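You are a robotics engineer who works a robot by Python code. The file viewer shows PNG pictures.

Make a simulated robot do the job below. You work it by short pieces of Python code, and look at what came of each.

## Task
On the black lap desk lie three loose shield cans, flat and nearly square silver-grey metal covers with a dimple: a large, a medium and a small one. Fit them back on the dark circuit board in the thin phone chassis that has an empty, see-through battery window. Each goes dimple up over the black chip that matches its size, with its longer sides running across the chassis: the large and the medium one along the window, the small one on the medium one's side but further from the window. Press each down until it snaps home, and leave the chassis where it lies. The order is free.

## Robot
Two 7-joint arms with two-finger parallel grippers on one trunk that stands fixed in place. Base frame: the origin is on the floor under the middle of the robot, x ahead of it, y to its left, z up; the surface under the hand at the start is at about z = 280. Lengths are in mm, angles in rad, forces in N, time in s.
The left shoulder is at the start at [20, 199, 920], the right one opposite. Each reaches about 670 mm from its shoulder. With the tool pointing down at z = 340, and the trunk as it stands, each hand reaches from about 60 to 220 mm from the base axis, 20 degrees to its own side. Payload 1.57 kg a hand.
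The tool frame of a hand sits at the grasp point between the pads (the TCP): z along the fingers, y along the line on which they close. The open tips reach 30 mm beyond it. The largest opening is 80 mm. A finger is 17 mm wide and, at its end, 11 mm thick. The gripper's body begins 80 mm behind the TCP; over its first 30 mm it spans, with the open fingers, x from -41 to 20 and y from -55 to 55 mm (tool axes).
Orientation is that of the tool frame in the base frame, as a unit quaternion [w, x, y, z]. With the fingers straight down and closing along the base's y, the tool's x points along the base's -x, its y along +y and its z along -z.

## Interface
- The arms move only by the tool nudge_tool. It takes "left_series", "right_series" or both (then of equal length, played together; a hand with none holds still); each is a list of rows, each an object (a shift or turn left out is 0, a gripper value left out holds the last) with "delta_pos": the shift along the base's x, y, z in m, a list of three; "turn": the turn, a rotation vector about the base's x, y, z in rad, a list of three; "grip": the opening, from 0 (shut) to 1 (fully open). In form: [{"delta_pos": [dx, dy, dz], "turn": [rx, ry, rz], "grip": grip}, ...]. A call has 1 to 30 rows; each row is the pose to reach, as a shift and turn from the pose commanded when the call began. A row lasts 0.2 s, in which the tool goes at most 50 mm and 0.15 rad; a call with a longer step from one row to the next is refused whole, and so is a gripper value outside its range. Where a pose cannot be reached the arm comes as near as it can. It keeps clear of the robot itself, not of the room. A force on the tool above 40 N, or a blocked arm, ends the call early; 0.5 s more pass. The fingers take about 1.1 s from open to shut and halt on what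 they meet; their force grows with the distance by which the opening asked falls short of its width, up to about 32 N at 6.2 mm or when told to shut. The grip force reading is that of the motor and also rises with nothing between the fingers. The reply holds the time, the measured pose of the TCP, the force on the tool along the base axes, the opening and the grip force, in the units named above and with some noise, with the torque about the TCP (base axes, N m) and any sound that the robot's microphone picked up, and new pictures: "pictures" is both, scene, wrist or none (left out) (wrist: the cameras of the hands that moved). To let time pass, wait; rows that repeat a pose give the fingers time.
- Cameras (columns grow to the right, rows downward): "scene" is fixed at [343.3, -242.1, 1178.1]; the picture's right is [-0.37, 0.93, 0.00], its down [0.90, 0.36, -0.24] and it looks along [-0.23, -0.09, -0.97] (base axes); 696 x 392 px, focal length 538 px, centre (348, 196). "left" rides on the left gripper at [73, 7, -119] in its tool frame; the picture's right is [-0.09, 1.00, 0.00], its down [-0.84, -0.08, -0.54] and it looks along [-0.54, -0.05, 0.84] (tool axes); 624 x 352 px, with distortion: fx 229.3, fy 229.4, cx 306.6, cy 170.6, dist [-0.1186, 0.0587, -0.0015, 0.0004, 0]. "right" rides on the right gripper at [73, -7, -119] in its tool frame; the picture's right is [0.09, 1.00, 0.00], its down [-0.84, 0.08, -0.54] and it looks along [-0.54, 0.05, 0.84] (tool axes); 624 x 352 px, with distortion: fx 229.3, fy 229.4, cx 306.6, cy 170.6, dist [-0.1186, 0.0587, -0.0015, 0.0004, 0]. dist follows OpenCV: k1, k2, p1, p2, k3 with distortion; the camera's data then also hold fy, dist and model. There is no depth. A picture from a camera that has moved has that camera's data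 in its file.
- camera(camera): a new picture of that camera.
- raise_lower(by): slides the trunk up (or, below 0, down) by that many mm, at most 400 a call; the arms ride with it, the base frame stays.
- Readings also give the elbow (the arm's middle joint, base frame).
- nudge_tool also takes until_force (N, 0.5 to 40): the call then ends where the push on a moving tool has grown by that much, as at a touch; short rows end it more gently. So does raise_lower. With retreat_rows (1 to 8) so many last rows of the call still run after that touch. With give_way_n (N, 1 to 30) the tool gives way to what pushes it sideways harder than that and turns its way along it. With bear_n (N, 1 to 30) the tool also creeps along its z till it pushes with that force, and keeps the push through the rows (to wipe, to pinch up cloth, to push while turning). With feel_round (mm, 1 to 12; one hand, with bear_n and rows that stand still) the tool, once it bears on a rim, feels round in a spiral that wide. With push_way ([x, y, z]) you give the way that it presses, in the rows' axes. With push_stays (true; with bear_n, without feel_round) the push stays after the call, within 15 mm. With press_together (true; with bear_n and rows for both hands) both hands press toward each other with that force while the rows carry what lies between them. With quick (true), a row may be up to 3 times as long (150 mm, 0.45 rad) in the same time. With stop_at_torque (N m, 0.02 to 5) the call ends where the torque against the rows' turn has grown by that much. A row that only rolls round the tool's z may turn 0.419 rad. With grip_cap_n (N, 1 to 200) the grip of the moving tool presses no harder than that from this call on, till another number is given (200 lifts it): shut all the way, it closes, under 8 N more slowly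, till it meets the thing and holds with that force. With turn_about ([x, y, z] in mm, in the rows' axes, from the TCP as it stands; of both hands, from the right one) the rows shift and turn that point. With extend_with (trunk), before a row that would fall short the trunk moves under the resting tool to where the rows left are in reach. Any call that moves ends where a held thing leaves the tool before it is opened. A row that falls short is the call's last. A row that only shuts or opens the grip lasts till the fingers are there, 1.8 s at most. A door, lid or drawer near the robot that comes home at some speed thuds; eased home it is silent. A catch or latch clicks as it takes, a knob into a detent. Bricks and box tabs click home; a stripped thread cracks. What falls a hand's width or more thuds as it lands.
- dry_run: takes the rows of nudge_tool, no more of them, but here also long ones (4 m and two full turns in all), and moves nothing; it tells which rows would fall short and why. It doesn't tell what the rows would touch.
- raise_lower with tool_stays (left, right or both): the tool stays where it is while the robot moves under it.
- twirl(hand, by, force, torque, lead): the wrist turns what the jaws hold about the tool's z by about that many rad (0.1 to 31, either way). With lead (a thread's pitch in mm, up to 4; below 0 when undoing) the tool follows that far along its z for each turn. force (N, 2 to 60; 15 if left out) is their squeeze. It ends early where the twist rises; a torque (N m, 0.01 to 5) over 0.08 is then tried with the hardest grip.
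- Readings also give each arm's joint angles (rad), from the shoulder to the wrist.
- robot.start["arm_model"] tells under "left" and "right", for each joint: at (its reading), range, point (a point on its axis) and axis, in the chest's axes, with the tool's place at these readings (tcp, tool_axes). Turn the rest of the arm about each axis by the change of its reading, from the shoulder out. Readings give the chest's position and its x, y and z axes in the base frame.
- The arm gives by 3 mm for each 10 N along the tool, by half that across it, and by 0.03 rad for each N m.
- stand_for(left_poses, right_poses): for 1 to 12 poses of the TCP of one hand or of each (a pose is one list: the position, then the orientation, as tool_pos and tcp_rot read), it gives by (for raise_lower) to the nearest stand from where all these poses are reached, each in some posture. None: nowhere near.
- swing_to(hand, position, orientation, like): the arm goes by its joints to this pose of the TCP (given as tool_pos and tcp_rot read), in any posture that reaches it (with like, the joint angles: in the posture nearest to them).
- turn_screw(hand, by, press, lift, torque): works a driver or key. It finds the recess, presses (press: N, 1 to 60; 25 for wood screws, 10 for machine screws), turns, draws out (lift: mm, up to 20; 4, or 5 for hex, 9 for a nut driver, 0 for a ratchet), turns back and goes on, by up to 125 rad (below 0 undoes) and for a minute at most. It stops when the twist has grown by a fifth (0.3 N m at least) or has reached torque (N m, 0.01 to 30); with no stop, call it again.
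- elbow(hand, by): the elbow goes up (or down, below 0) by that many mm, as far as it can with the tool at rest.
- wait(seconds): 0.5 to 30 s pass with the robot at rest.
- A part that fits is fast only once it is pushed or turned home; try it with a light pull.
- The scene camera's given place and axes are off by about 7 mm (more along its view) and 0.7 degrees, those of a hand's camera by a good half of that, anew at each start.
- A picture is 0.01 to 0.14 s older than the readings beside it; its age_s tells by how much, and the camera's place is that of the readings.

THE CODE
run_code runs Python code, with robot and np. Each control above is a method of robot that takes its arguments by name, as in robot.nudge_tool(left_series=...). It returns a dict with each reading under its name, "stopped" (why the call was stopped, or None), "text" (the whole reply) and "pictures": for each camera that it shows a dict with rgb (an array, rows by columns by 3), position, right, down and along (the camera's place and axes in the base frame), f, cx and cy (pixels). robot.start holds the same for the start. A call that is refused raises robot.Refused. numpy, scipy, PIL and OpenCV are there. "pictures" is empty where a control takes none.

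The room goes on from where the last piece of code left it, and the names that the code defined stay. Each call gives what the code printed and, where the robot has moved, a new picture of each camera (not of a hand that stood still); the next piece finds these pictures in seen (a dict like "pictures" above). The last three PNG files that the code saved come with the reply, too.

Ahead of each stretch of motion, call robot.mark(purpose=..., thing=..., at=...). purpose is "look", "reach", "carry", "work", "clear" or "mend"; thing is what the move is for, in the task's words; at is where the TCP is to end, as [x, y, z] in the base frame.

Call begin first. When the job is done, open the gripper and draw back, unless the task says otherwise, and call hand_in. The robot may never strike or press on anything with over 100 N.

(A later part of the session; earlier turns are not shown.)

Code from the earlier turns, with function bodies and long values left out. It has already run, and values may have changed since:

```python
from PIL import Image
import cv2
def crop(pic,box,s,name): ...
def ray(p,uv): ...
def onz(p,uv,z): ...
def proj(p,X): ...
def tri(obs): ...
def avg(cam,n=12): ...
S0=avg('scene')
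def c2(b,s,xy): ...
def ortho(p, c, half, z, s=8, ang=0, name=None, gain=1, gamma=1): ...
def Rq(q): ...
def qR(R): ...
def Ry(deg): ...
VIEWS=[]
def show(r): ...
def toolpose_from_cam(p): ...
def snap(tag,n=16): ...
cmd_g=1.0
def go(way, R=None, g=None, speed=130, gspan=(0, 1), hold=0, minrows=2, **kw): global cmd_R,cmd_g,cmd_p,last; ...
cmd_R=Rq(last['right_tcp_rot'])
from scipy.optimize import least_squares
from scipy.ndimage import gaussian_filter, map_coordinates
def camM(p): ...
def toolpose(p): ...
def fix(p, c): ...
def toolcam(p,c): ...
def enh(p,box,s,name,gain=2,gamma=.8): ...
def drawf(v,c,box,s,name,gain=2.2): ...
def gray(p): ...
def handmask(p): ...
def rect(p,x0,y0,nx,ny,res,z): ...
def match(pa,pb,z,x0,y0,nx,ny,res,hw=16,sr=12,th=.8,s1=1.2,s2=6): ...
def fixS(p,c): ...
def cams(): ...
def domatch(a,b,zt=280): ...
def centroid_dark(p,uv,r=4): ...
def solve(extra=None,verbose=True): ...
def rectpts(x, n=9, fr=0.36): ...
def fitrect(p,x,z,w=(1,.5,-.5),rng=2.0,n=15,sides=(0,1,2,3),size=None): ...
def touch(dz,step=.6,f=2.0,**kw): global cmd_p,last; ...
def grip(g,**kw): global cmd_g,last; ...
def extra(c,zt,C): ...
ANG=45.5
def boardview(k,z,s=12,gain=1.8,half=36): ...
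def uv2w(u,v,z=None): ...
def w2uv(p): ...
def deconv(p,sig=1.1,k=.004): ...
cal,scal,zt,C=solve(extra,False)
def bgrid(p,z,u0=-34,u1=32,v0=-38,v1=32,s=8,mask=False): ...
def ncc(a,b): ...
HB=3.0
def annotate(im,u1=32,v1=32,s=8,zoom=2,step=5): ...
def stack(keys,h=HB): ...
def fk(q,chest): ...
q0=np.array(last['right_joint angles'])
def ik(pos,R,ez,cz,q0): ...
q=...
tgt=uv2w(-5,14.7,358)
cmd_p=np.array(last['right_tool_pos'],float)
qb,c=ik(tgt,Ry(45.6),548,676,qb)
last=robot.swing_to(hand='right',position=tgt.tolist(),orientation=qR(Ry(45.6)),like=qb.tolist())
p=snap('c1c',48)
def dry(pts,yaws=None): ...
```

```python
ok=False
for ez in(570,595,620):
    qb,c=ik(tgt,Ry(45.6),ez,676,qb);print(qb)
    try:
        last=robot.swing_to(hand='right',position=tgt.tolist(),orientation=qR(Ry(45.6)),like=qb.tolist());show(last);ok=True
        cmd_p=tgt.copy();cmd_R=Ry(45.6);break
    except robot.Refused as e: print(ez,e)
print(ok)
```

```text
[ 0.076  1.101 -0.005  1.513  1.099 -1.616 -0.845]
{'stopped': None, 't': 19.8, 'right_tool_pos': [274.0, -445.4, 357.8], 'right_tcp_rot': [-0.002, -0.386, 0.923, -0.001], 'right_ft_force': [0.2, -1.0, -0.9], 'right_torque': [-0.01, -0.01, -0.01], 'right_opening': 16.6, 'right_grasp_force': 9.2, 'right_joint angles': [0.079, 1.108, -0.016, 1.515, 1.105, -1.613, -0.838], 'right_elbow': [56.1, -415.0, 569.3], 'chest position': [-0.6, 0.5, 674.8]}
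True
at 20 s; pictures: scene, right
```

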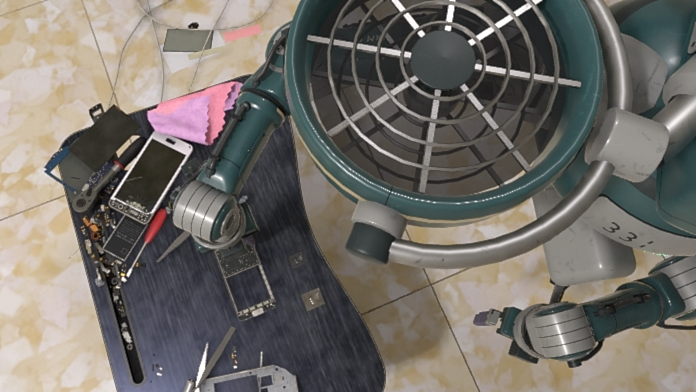

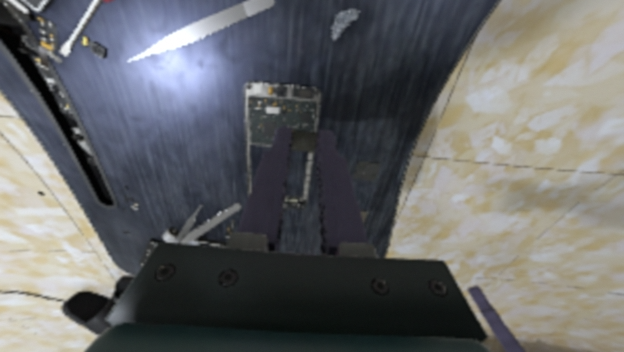

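```python
import warnings; warnings.filterwarnings('ignore')
p=snap('c1d',48);p['held']=1
for b in(8,9,10):
    for a in('S',3,7): domatch(a,b,zt)
domatch(8,10,zt);domatch(9,10,zt)
cal,scal,zt,C=solve(extra,False)
D={k:deconv(C[k],1.0 if k!='S' else .5) for k in('S',2,3,4,5,7,8,9,10)}
for nm,bx in(('connector',(-14,-4,-22,-6)),('speaker',(-32,-19,1,24)),('gold',(-18,-13,-22,-6)),('fence',(-4,0,-32,-8))):
    print(nm,[(float(h),round(float(np.mean([ncc(bgrid(D[a],zt+h,*bx,s=4),bgrid(D[b],zt+h,*bx,s=4)) for a,b in(('S',3),('S',4),('S',5),('S',7),(8,4),(8,5),(10,4),(9,5))])),2)) for h in np.arange(1.5,5.1,.5)])
me,mx,G=stack([3,4,5,7,8,9,10])
Image.fromarray(annotate((me-50)*2.5)).save('a.png');Image.fromarray(annotate((mx-50)*1.5)).save('b.png')
print(w2uv(C[10]['tp']),C[10]['tp'][2],w2uv(cmd_p),cmd_p[2])
print(dry([uv2w(-6.6,14.7,317),uv2w(-6.6,14.7,308)]))
```

```text
S 8 77 49 1
3 8 55 43 7
7 8 84 53 8
S 9 86 49 4
3 9 57 43 8
7 9 115 82 7
S 10 89 49 4
3 10 54 42 8
7 10 104 75 11
8 10 97 56 8
9 10 231 167 9
cal [ -2.205   2.582  -0.522   3.799 -11.975  -5.264] [0.706 0.254 0.461 0.879 0.881 3.086] 
scene [-3.657 -6.948 -4.22  11.653  5.796  7.16 ] 
zt 280.32467022664974 0.33150769796951973
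[[-0.     0.    -0.     0.     0.     0.   ]
 [ 0.415  0.639 -0.478  0.855  0.742  0.938]
 [ 0.781 -0.105 -1.04  -0.073 -0.417  0.801]
 [-0.067 -0.774 -0.041  0.713 -0.707 -1.244]
 [ 0.342 -0.047 -0.929 -0.019 -1.166  1.625]
 [-0.849  0.966  1.574 -1.178  2.519 -0.566]
 [-0.    -0.     0.    -0.     0.    -0.   ]
 [-0.088 -0.633  0.863  1.089 -0.328 -0.575]
 [-0.283 -0.218 -0.035 -0.79   0.308  0.941]
 [ 0.162  0.254 -0.645  1.273 -1.491 -0.808]
 [-0.398 -0.056  0.721 -0.76  -0.737 -0.074]]
connector [(1.5, 0.72), (2.0, 0.8), (2.5, 0.86), (3.0, 0.91), (3.5, 0.92), (4.0, 0.91), (4.5, 0.86), (5.0, 0.79)]
speaker [(1.5, 0.33), (2.0, 0.42), (2.5, 0.53), (3.0, 0.63), (3.5, 0.68), (4.0, 0.68), (4.5, 0.64), (5.0, 0.58)]
gold [(1.5, 0.52), (2.0, 0.62), (2.5, 0.69), (3.0, 0.73), (3.5, 0.72), (4.0, 0.65), (4.5, 0.55), (5.0, 0.42)]
fence [(1.5, -0.02), (2.0, 0.06), (2.5, 0.12), (3.0, 0.16), (3.5, 0.17), (4.0, 0.15), (4.5, 0.13), (5.0, 0.11)]
[-5.596 16.185] 357.8105453863053 [-5.  14.7] 358.0
every row is in reach
at 20 s; pictures: scene, a.png, b.png
```

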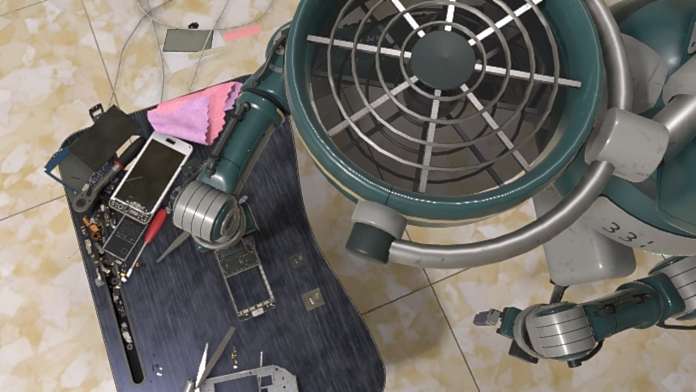

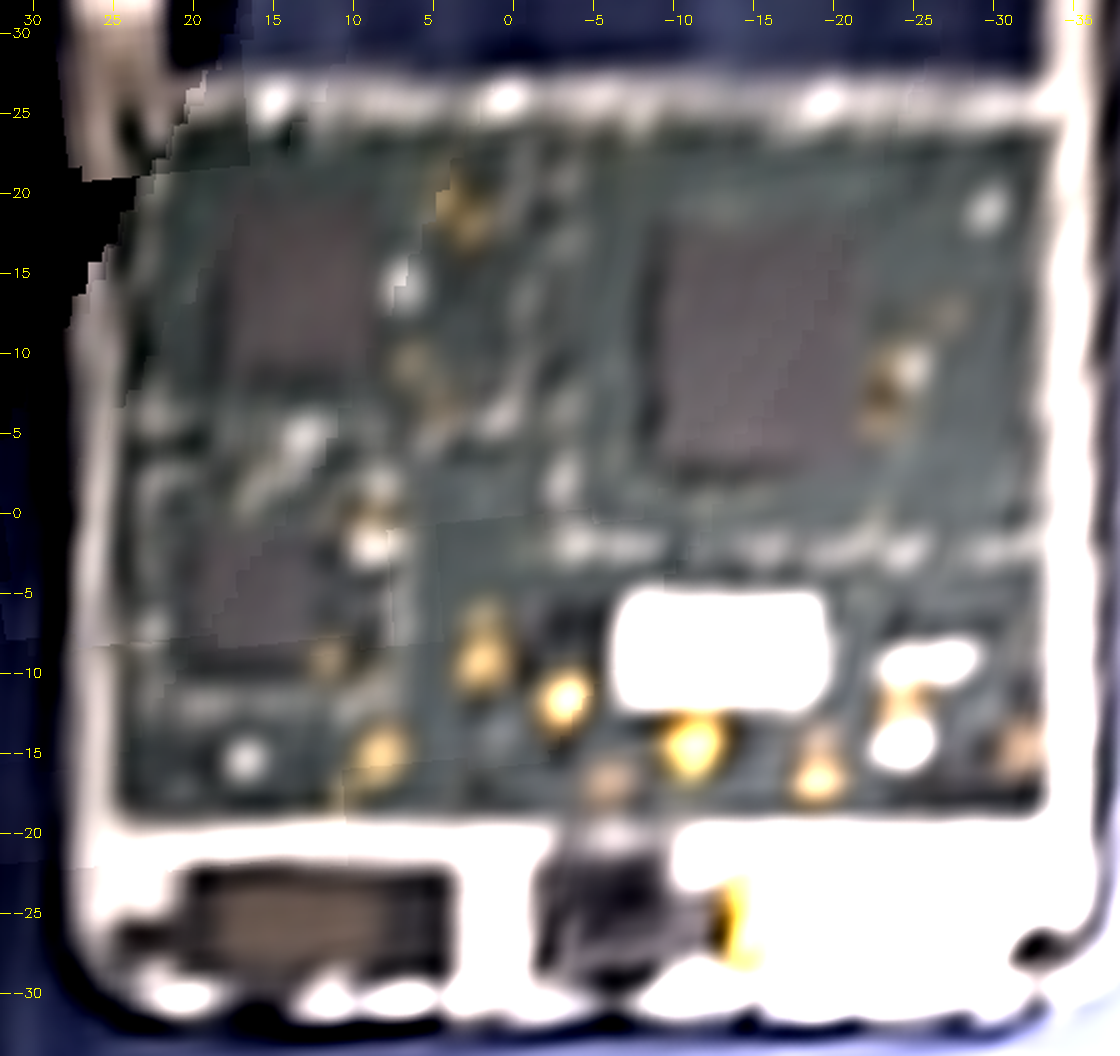

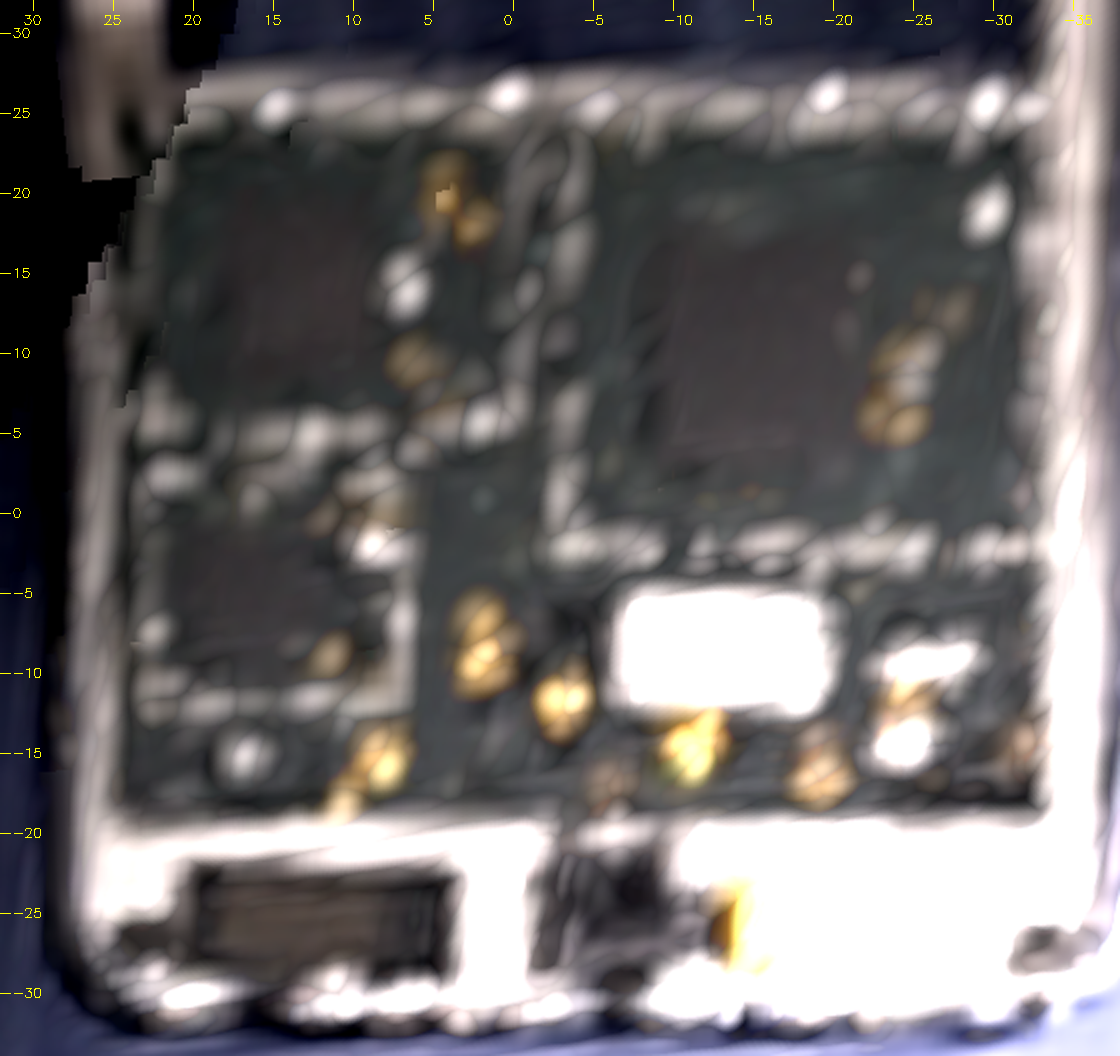

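```python
FEN={'small':(-4.8,14.8,14,15.8),'med':(14.6,11.2,19.4,23),'large':(11.05,-17.75,26.5,29.3)}
REF={k:C[k] for k in('S',3,4,7,8,10)}; MAP=me.copy()
def locate(v,refs=None):
    refs=refs or list(REF)
    x=np.zeros(6)
    for it in range(2):
        c=fix(fixS(v,x),cal);Xs=[];us=[]
        for k in refs:
            for m in match(REF[k],c,zt,90,-680,360,440,1.0):
                if m[3]<.06: Xs.append(m[4]);us.append(m[1])
        Xs=np.array(Xs);us=np.array(us)
        def f(x):
            e=((onz(fix(fixS(v,x),cal),us,zt)-Xs)[:,:2]/.5).ravel()
            return np.r_[np.sign(e)*np.sqrt(2*np.log1p(e*e/2)),x/[.8,.8,.8,1.2,1.2,1.2]]
        x=least_squares(f,x).x
    c=fix(fixS(v,x),cal);c['n']=len(Xs);c['corr']=x
    return c
def boardshift(c,excl=(),h=HB):
    g,m=bgrid(deconv(c,1.0),zt+h,mask=True);m=m.astype(bool)
    U,V=np.meshgrid(np.arange(32,-34,-1/8),np.arange(32,-38,-1/8),indexing='ij')
    m&=(U>-28)&(U<22)&(V<24)&(V>-32)
    for e in excl:
        u,v,lu,lv=FEN[e];m&=~((abs(U-u)<lu/2+2.5)&(abs(V-v)<lv/2+2.5))
    f=lambda x:gaussian_filter(np.log(np.clip(x.mean(2),15,None)),4)-gaussian_filter(np.log(np.clip(x.mean(2),15,None)),14)
    a=f(g);b=f(MAP);best=(-1,0,0)
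    for i in range(-14,15):
        for j in range(-14,15):
            bb=np.roll(b,(i,j),(0,1))[m];s=(a[m]@bb)/np.sqrt((a[m]@a[m])*(bb@bb))
            if s>best[0]:best=(s,i,j)
    return np.array([-best[1]/8,-best[2]/8]),round(float(best[0]),2)   # board appears shifted by this (du,dv)
def overlay(c,rects,name,h=HB,gain=2.5,sh=(0,0)):
    o=annotate(255*np.clip(bgrid(deconv(c,1.0),zt+h)*gain/255,0,1)**.8)
    for e in rects:
        u,v,lu,lv=FEN[e];u+=sh[0];v+=sh[1]
        P_=np.array([[(32-(v+b*(lv/2+.65)))*16+1,(32-(u+a*(lu/2+.65)))*16+1] for a,b in((1,1),(1,-1),(-1,-1),(-1,1))]).round().astype(np.int32)
        cv2.polylines(o,[P_],True,(255,60,60),1)
    Image.fromarray(o).save(name)
def yawof(c): return np.degrees(np.arctan2(-c['Rt'][1,0],-c['Rt'][0,0]))
for k in(6,7): print(fitrect(deconv(toolcam(VIEWS[k],cal),1.0),(-1,0,0,15,17.2),28.3,w=(0,1,-.9)))
inhand=np.array([-1.75,0.1,30])
def offset(c,name,sh=(0,0)):
    w=c['tp']+c['Rt']@inhand;e=w2uv(w)-np.array(FEN[name][:2])-sh
    print('can-frame offset (u,v)',e,'tip height',round(w[2]-zt,2),'yaw',round(yawof(c),2),'n',c.get('n'),c.get('corr'));return e
def duv(e): return np.r_[uv2w(*e)-uv2w(0,0),0]
e=offset(C[10],'small')
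t=cmd_p-duv(e);t[2]=317
robot.mark(purpose='carry',thing='small shield can',at=[float(t[0]),float(t[1]),313])
go(t,speed=45,hold=2)
p=snap('c1e',32);p['held']=1
c=locate(p);sh,sc=boardshift(c);print(sh,sc);e=offset(c,'small',sh)
overlay(c,['small'],'a.png')
```

```text
(array([-1.872,  0.019, -0.97 , 15.459, 17.029]), np.float64(0.33))
(array([-1.824,  0.199, -0.657, 15.431, 16.714]), np.float64(0.32))
can-frame offset (u,v) [0.864 1.478] tip height 47.48 yaw 45.59 n None None
{'stopped': None, 't': 21.3, 'right_tool_pos': [275.0, -448.5, 316.6], 'right_tcp_rot': [-0.001, -0.386, 0.923, -0.001], 'right_ft_force': [0.1, -0.4, 1.4], 'right_mean force': [0.11, 0.27, -0.61], 'right_torque': [0.0, 0.0, 0.01], 'right_opening': 16.6, 'right_grasp_force': 9.4, 'right_joint angles': [0.106, 1.03, -0.093, 1.395, 1.033, -1.508, -0.899], 'right_elbow': [59.8, -402.8, 553.0], 'chest position': [-0.5, 0.5, 674.8]}
["right joints allow a turn about the tool's z of: [5.236, -2.094]"]
[-0.125  0.125] 0.85
can-frame offset (u,v) [ 0.175 -0.671] tip height 6.01 yaw 45.66 n 233 [-0.994 -0.363  0.138  3.387  3.887  1.008]
at 21 s; pictures: scene, right, a.png
```

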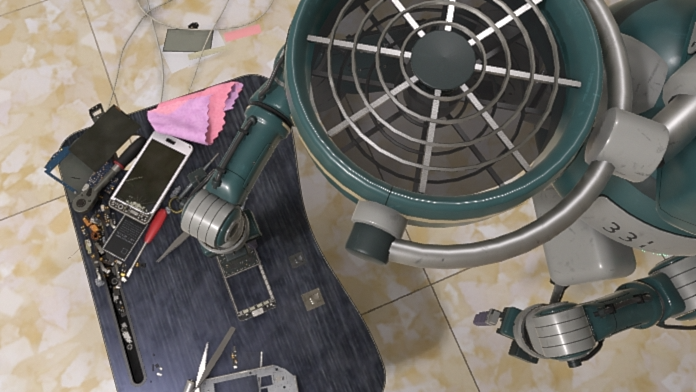

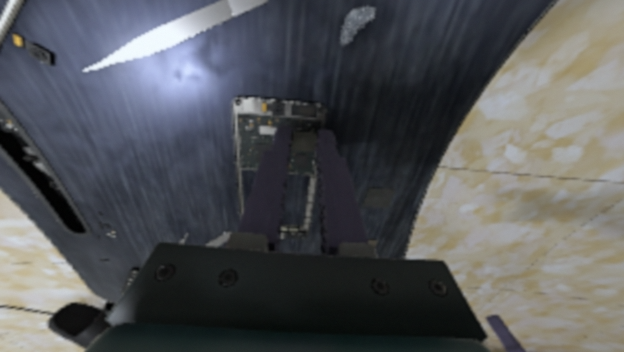

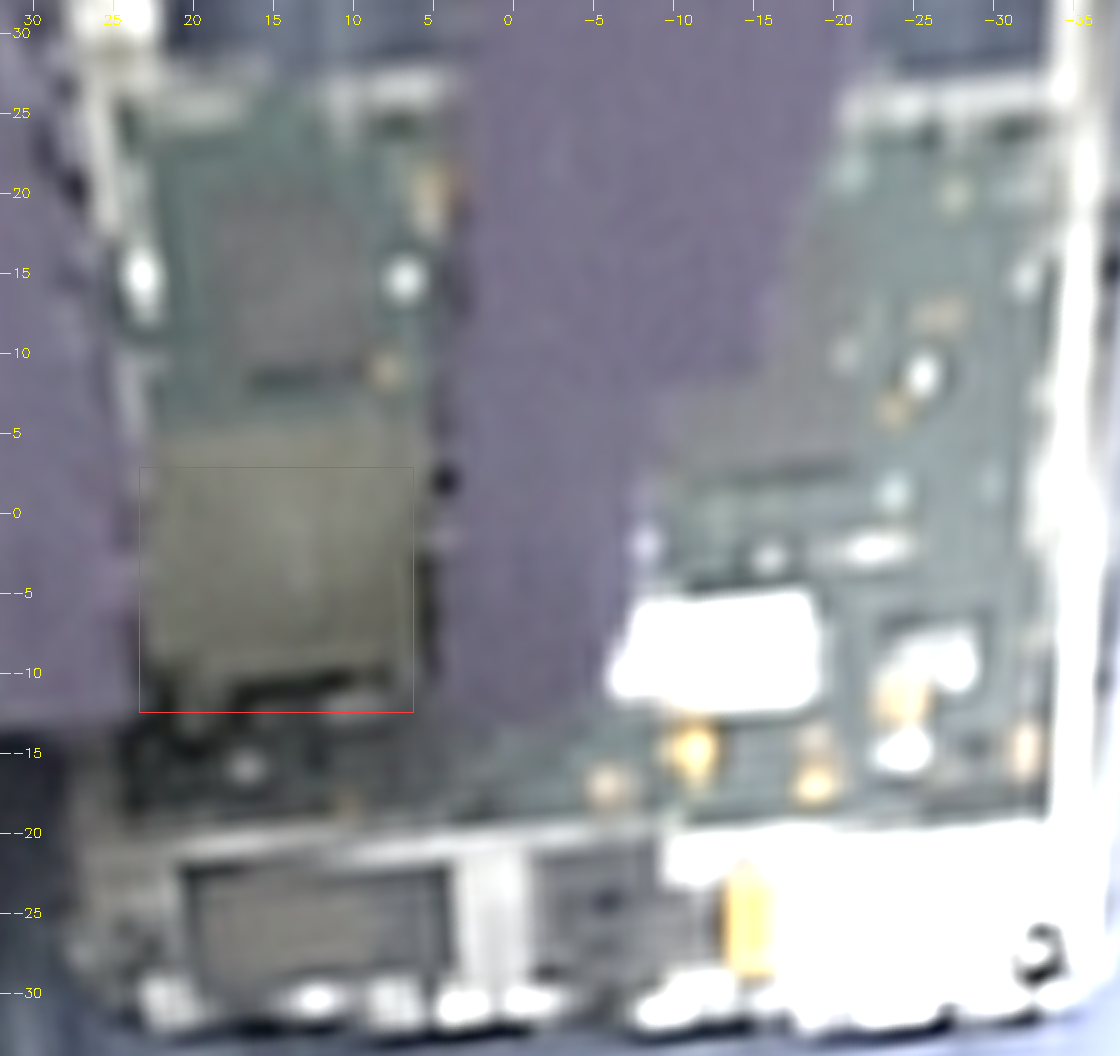

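```python
def setdown(e,dz,step=.6,f=2.5,nxy=2):
    global cmd_p,last
    n=int(np.ceil(abs(dz)/step));d=-duv(e)
    rows=[{'delta_pos':((d*min(1,(i+1)/nxy)+[0,0,dz*(i+1)/n])/1000).tolist()} for i in range(n)]
    r=robot.nudge_tool(right_series=rows,until_force=f);last=r;show(r)
    cmd_p=cmd_p+d
    if r['stopped']: cmd_p[2]=r['right_tool_pos'][2]
    else: cmd_p[2]+=dz
    return r
setdown(e*.9,-6)
p=snap('c1f',32);p['held']=1
c=locate(p);sh,sc=boardshift(c,['small']);print(sh,sc);e=offset(c,'small',sh)
overlay(c,['small'],'a.png')
```

```text
{'stopped': "stopped in row 6 (right hand): the force on the tool changed by as much as was asked; the commanded pose now lies on the row's line, as far along as the tool got", 't': 22.9, 'right_tool_pos': [275.7, -447.3, 315.3], 'right_tcp_rot': [-0.001, -0.386, 0.923, -0.001], 'right_ft_force': [0.7, 0.6, 0.3], 'right_torque': [-0.02, -0.04, 0.02], 'right_opening': 16.6, 'right_grasp_force': 9.5, 'right_joint angles': [0.103, 1.026, -0.094, 1.395, 1.031, -1.504, -0.897], 'right_elbow': [57.8, -401.7, 551.1], 'chest position': [-0.5, 0.5, 674.8]}
["right joints allow a turn about the tool's z of: [5.236, -2.094]", "stopped in row 6 (right hand): the force on the tool changed by as much as was asked; the commanded pose now lies on the row's line, as far along as the tool got"]
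[ 1.   -0.75] 0.84
can-frame offset (u,v) [-0.539  0.873] tip height 4.12 yaw 45.6 n 235 [-0.803  0.049  0.119  2.334  2.641  1.439]
at 23 s; pictures: scene, a.png
```

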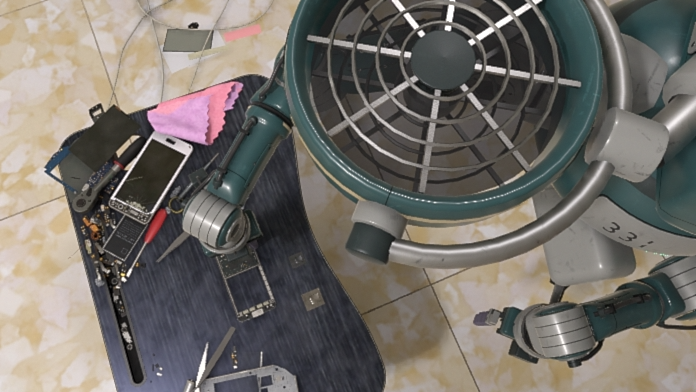

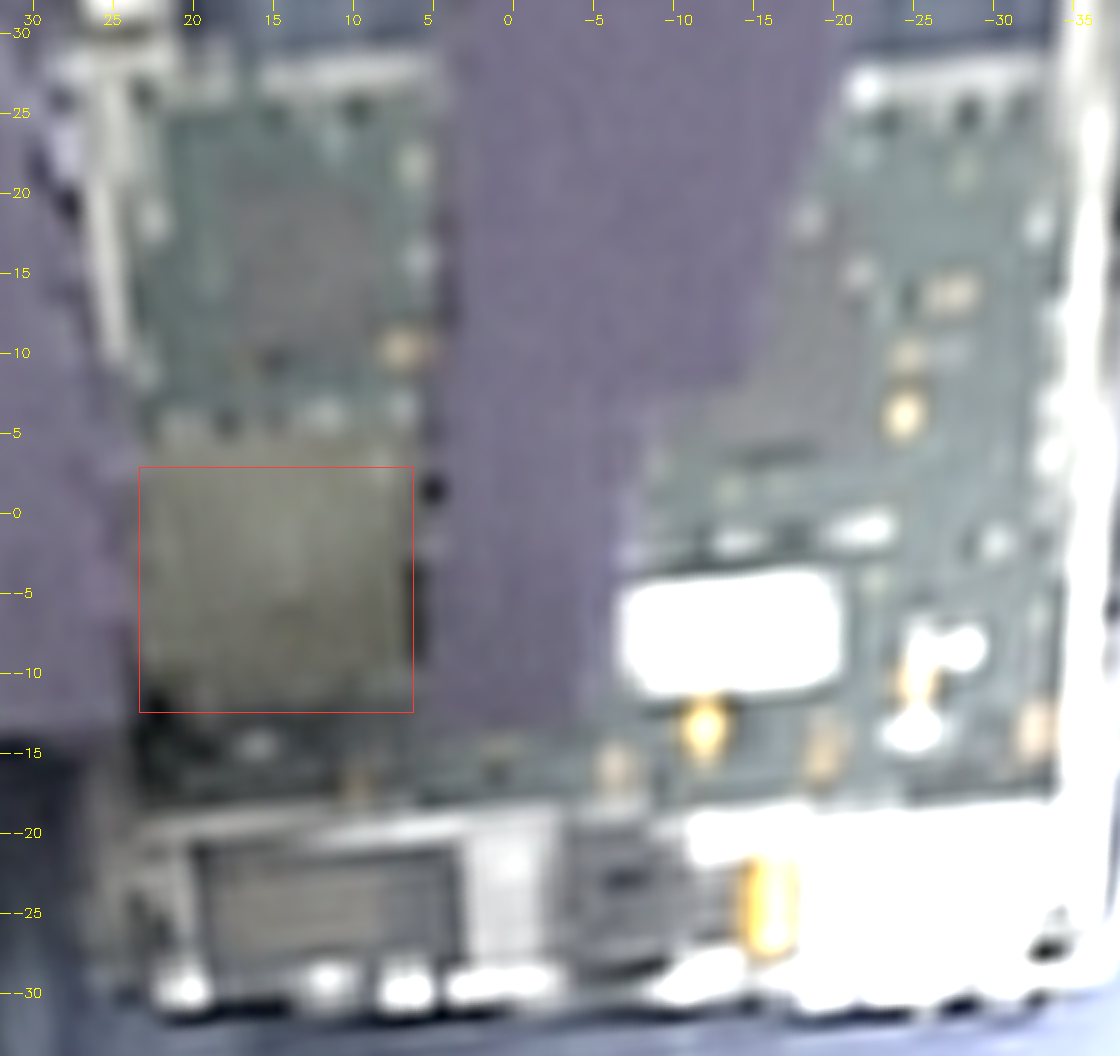

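```python
S1=avg('scene',16)
def chassis_shift(Sn,bx=(55,108,-45,40)):
    a=bgrid(fixS(S0,scal),zt+2,*bx,s=4).mean(2);b=bgrid(fixS(Sn,scal),zt+2,*bx,s=4).mean(2)
    W=np.eye(2,3,dtype=np.float32)
    cc,W=cv2.findTransformECC(gaussian_filter(a,5),gaussian_filter(b,5),W,cv2.MOTION_EUCLIDEAN,(3,200,1e-7),None,1)
    def mv(u,v):
        x=np.array([(bx[3]-v)*4,(bx[1]-u)*4,1]);y=W@x;return np.array([-(y[1]-x[1])/4,-(y[0]-x[0])/4])
    print('cc',round(cc,3),'rot',round(-np.degrees(np.arctan2(W[1,0],W[0,0])),2),'shift at far end',mv(90,-5),'at small',mv(-5,15),'at connector',mv(-9,-13))
chassis_shift(S1)
Image.fromarray(np.hstack([enh(S0,(205,225,285,330),8,None,1.5),enh(S1,(205,225,285,330),8,None,1.5)])).save('a.png')
Image.fromarray(np.hstack([enh(deconv(VIEWS[-2],1.),(220,85,350,245),5,None,1.8),enh(deconv(VIEWS[-1],1.),(220,85,350,245),5,None,1.8)])).save('b.png')
for v in VIEWS[-2:]: print(fitrect(deconv(toolcam(v,cal),1.0),(-1.8,0,0,15,17.2),28.3,w=(.5,.5,-.9)))
```

```text
cc 0.993 rot 0.19 shift at far end [ 1.03  -0.532] at small [ 0.964 -0.847] at connector [ 1.057 -0.86 ]
(array([-1.954, -0.12 , -2.991, 15.015, 17.686]), np.float64(0.33))
(array([-1.759, -0.087,  0.306, 17.121, 17.196]), np.float64(0.45))
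at 23 s; pictures: a.png, b.png
```

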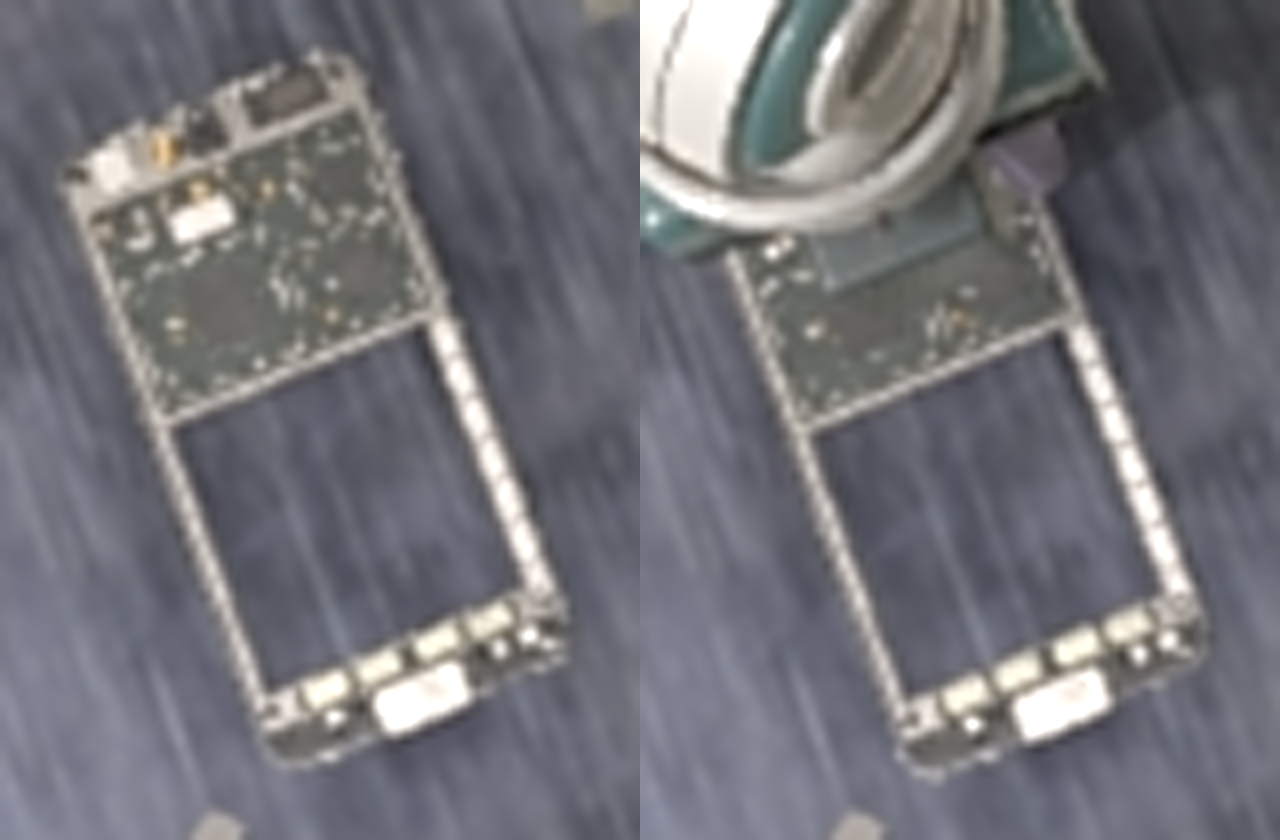

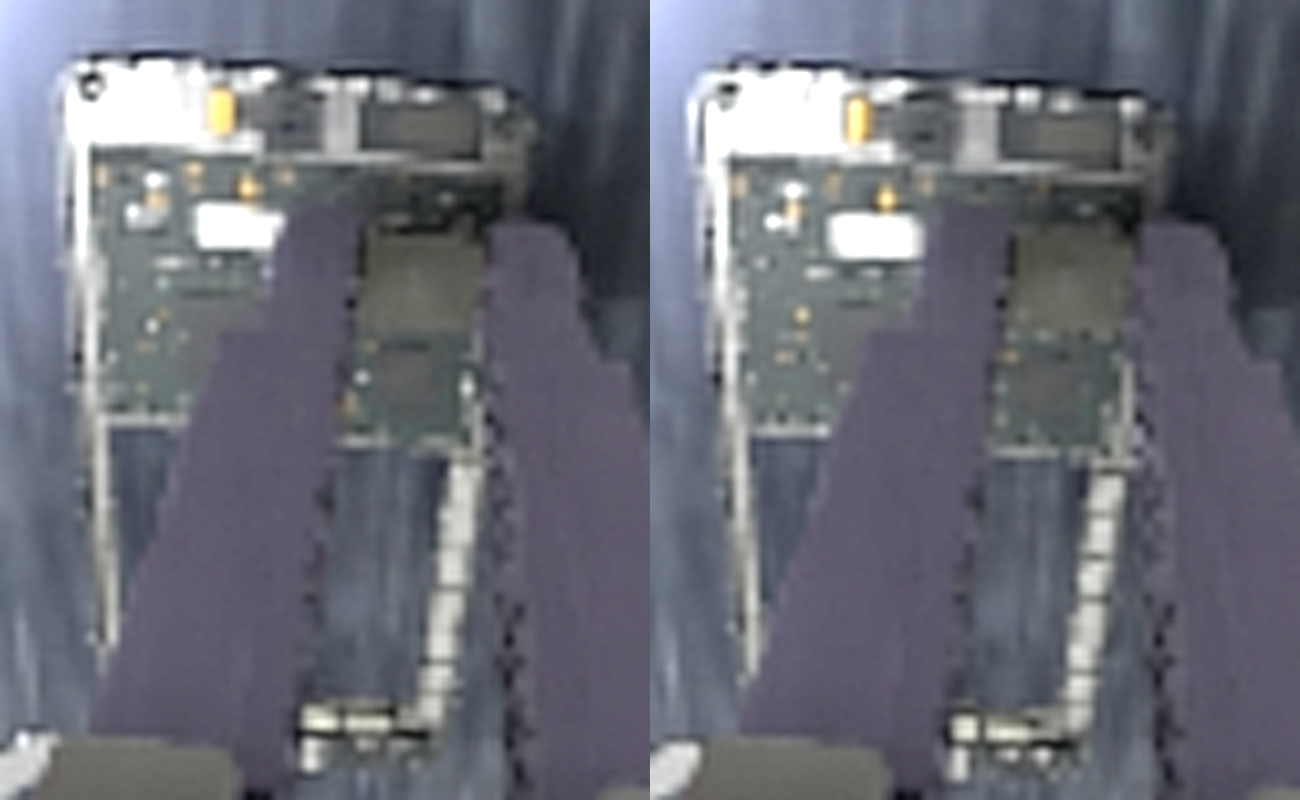

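```python
go(cmd_p-duv(e),hold=2)
S2=avg('scene',16);chassis_shift(S2)
p=snap('c1g',32);p['held']=1
c=locate(p);sh,sc=boardshift(c,['small']);print(sh,sc);e=offset(c,'small',sh)
overlay(c,['small'],'a.png',sh=sh)
```

```text
{'stopped': None, 't': 23.8, 'right_tool_pos': [274.8, -447.6, 315.0], 'right_tcp_rot': [-0.002, -0.386, 0.923, -0.001], 'right_ft_force': [0.0, -0.6, -0.6], 'right_mean force': [0.44, -0.18, 0.2], 'right_torque': [0.04, -0.02, 0.01], 'right_opening': 16.6, 'right_grasp_force': 9.5, 'right_joint angles': [0.11, 1.025, -0.098, 1.391, 1.028, -1.506, -0.897], 'right_elbow': [63.3, -401.5, 551.0], 'chest position': [-0.6, 0.4, 674.8]}
["right joints allow a turn about the tool's z of: [5.236, -2.094]"]
cc 0.994 rot 0.08 shift at far end [ 1.331 -0.703] at small [ 1.302 -0.842] at connector [ 1.343 -0.848]
[ 1.25  -0.625] 0.85
can-frame offset (u,v) [-0.095  0.402] tip height 4.18 yaw 45.61 n 233 [ 0.624 -0.029  0.061  2.86   1.536  0.084]
at 24 s; pictures: scene, a.png
```

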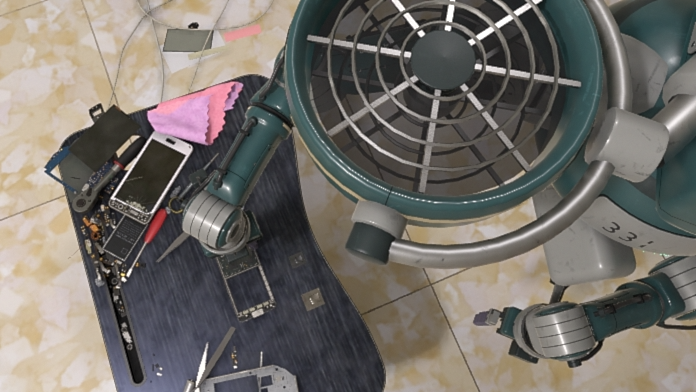

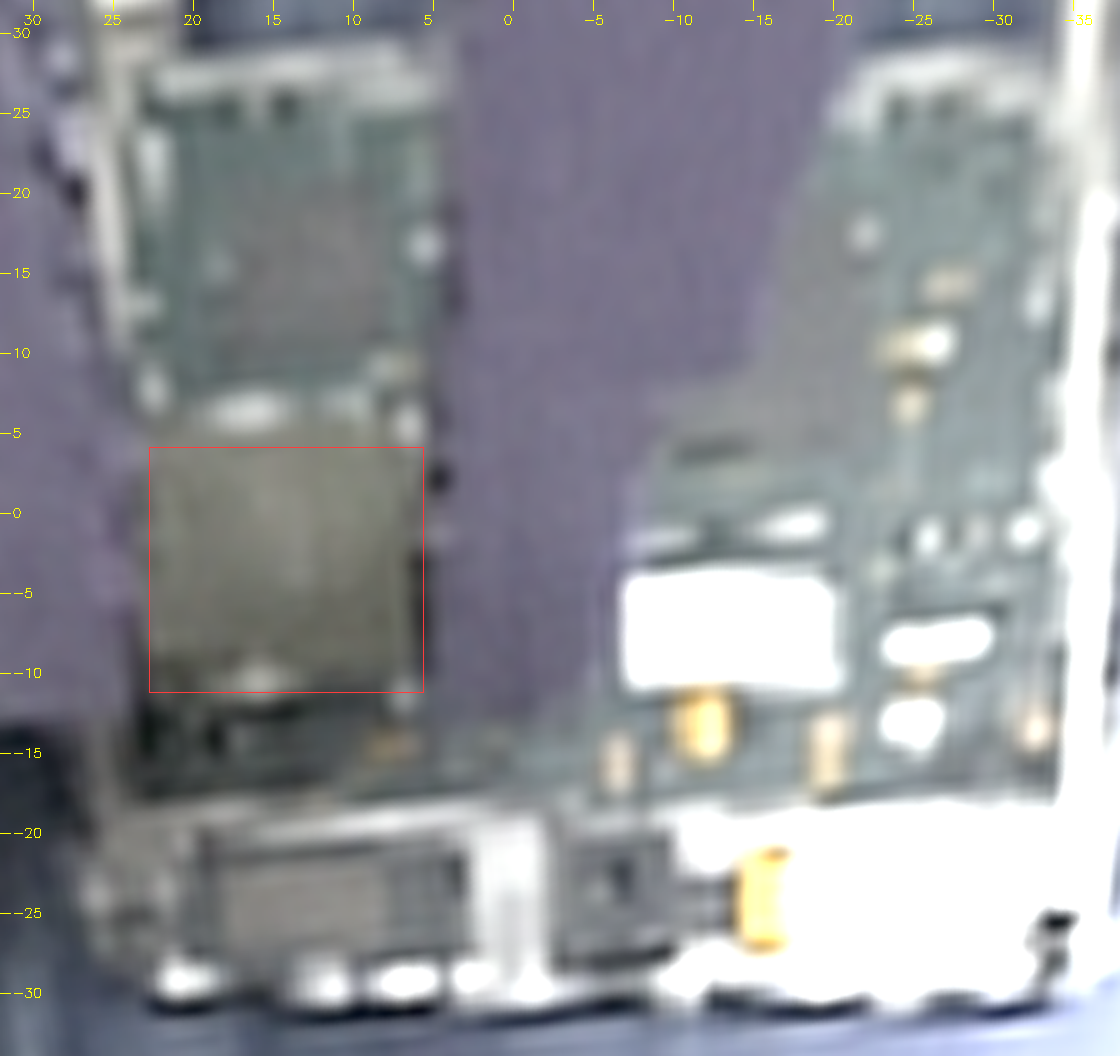

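```python
robot.mark(purpose='work',thing='small shield can',at=[float(cmd_p[0]),float(cmd_p[1]),312.5])
r=setdown(np.array([0,0.]),-6,step=.5,f=10)
S2=avg('scene',16);chassis_shift(S2)
p=snap('c1h',32);p['held']=1
c=locate(p);sh,sc=boardshift(c,['small']);print(sh,sc);e=offset(c,'small',sh)
overlay(c,['small'],'a.png',sh=sh)
```

```text
{'stopped': "stopped in row 11 (right hand): the force on the tool changed by as much as was asked; the commanded pose now lies on the row's line, as far along as the tool got", 't': 26.5, 'right_tool_pos': [275.6, -448.3, 314.5], 'right_tcp_rot': [-0.001, -0.387, 0.922, 0.003], 'right_ft_force': [0.2, 0.2, 1.6], 'right_torque': [0.02, 0.01, -0.03], 'right_opening': 16.6, 'right_grasp_force': 9.5, 'right_joint angles': [0.12, 1.023, -0.101, 1.377, 1.031, -1.508, -0.906], 'right_elbow': [61.2, -401.5, 553.5], 'chest position': [-0.4, 0.4, 674.7]}
["right joints allow a turn about the tool's z of: [5.236, -2.094]", "stopped in row 11 (right hand): the force on the tool changed by as much as was asked; the commanded pose now lies on the row's line, as far along as the tool got"]
cc 0.992 rot 0.41 shift at far end [ 1.549 -1.061] at small [ 1.408 -1.743] at connector [ 1.609 -1.771]
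[ 1.375 -1.375] 0.86
can-frame offset (u,v) [-0.21   0.318] tip height 3.94 yaw 45.63 n 228 [-0.695  0.93  -0.848  2.184  2.452 -0.647]
at 26 s; pictures: scene, a.png
```

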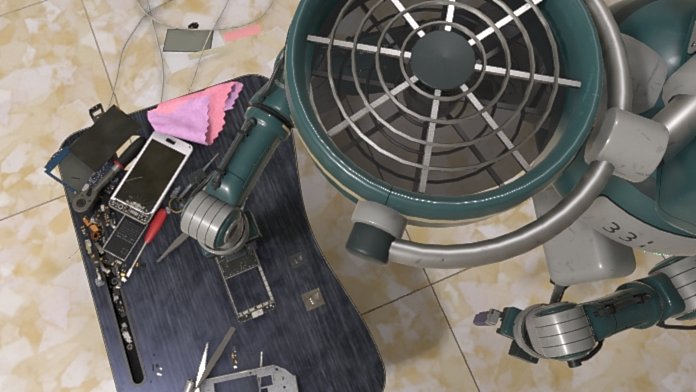

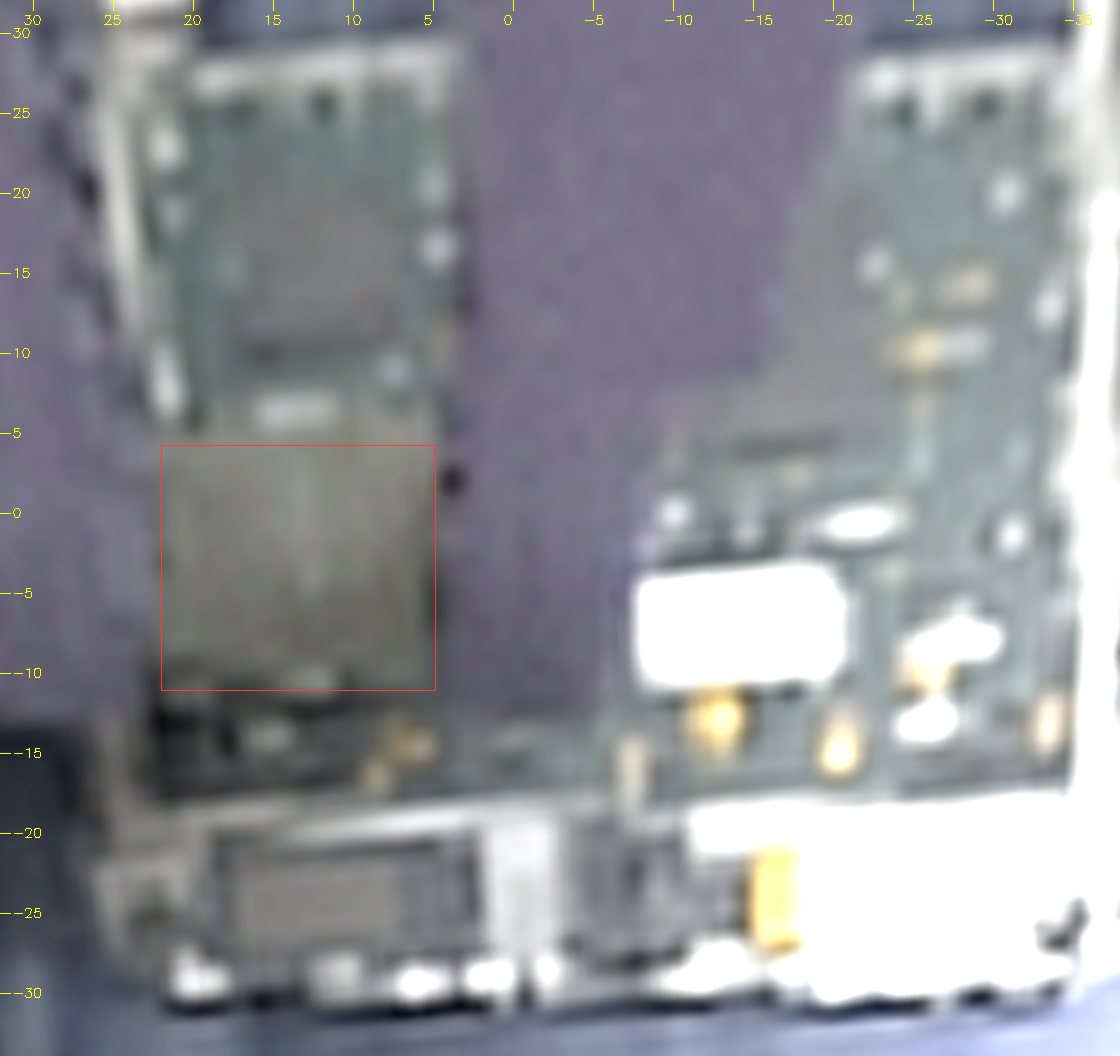

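```python
def release(w,up=7):
    global last,cmd_p,cmd_g
    g=w/80
    rows=[{'delta_pos':[0,0,.0005]},{'delta_pos':[0,0,.0005],'grip':g},{'delta_pos':[0,0,up*.4/1000],'grip':g},{'delta_pos':[0,0,up/1000],'grip':g}]
    last=robot.nudge_tool(right_series=rows);show(last);cmd_p=cmd_p+[0,0,up];cmd_g=g
release(22,6)
S2=avg('scene',16);chassis_shift(S2)
p=snap('r1',32)
c=locate(p);sh,sc=boardshift(c,['small']);print(sh,sc);e=offset(c,'small',sh)
overlay(c,['small'],'a.png',sh=sh)
def canfit(c,name,sh,h,w=(.5,.5,-.9)):
    u,v,lu,lv=FEN[name];x,s=fitrect(deconv(c,1.0 if 'tp' in c else .5),np.r_[uv2w(u+sh[0],v+sh[1]),ANG,lu+1.3,lv+1.3],zt+h,w=w)
    print(name,'h',h,'offset',w2uv(x[:2])-[u+sh[0],v+sh[1]],'ang,size',x[2:],s);return x
for h in(4,5,6): canfit(c,'small',sh,h)
enh(S2,(205,225,285,290),12,'b.png',1.8);
```

```text
{'stopped': None, 't': 27.8, 'right_tool_pos': [275.3, -447.9, 320.3], 'right_tcp_rot': [-0.001, -0.387, 0.922, 0.002], 'right_ft_force': [0.1, 1.1, -0.3], 'right_torque': [0.01, 0.01, 0.0], 'right_opening': 21.7, 'right_grasp_force': 0.1, 'right_joint angles': [0.117, 1.033, -0.093, 1.395, 1.042, -1.52, -0.899], 'right_elbow': [58.2, -400.3, 554.1], 'chest position': [-0.4, 0.4, 674.8]}
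["right joints allow a turn about the tool's z of: [5.236, -2.094]"]
cc 0.993 rot 0.06 shift at far end [ 1.395 -0.873] at small [ 1.375 -0.966] at connector [ 1.403 -0.97 ]
[ 1.  -0.5] 0.79
can-frame offset (u,v) [-0.767 -0.389] tip height 11.21 yaw 45.79 n 236 [ 0.337 -1.354  1.19   5.644  6.014  3.145]
small h 4 offset [0.519 0.843] ang,size [43.786 16.119 18.061] 0.52
small h 5 offset [0.048 0.793] ang,size [43.818 16.011 17.948] 0.52
small h 6 offset [-0.425  0.742] ang,size [43.871 15.899 17.837] 0.51
at 28 s; pictures: scene, right, a.png, b.png
```

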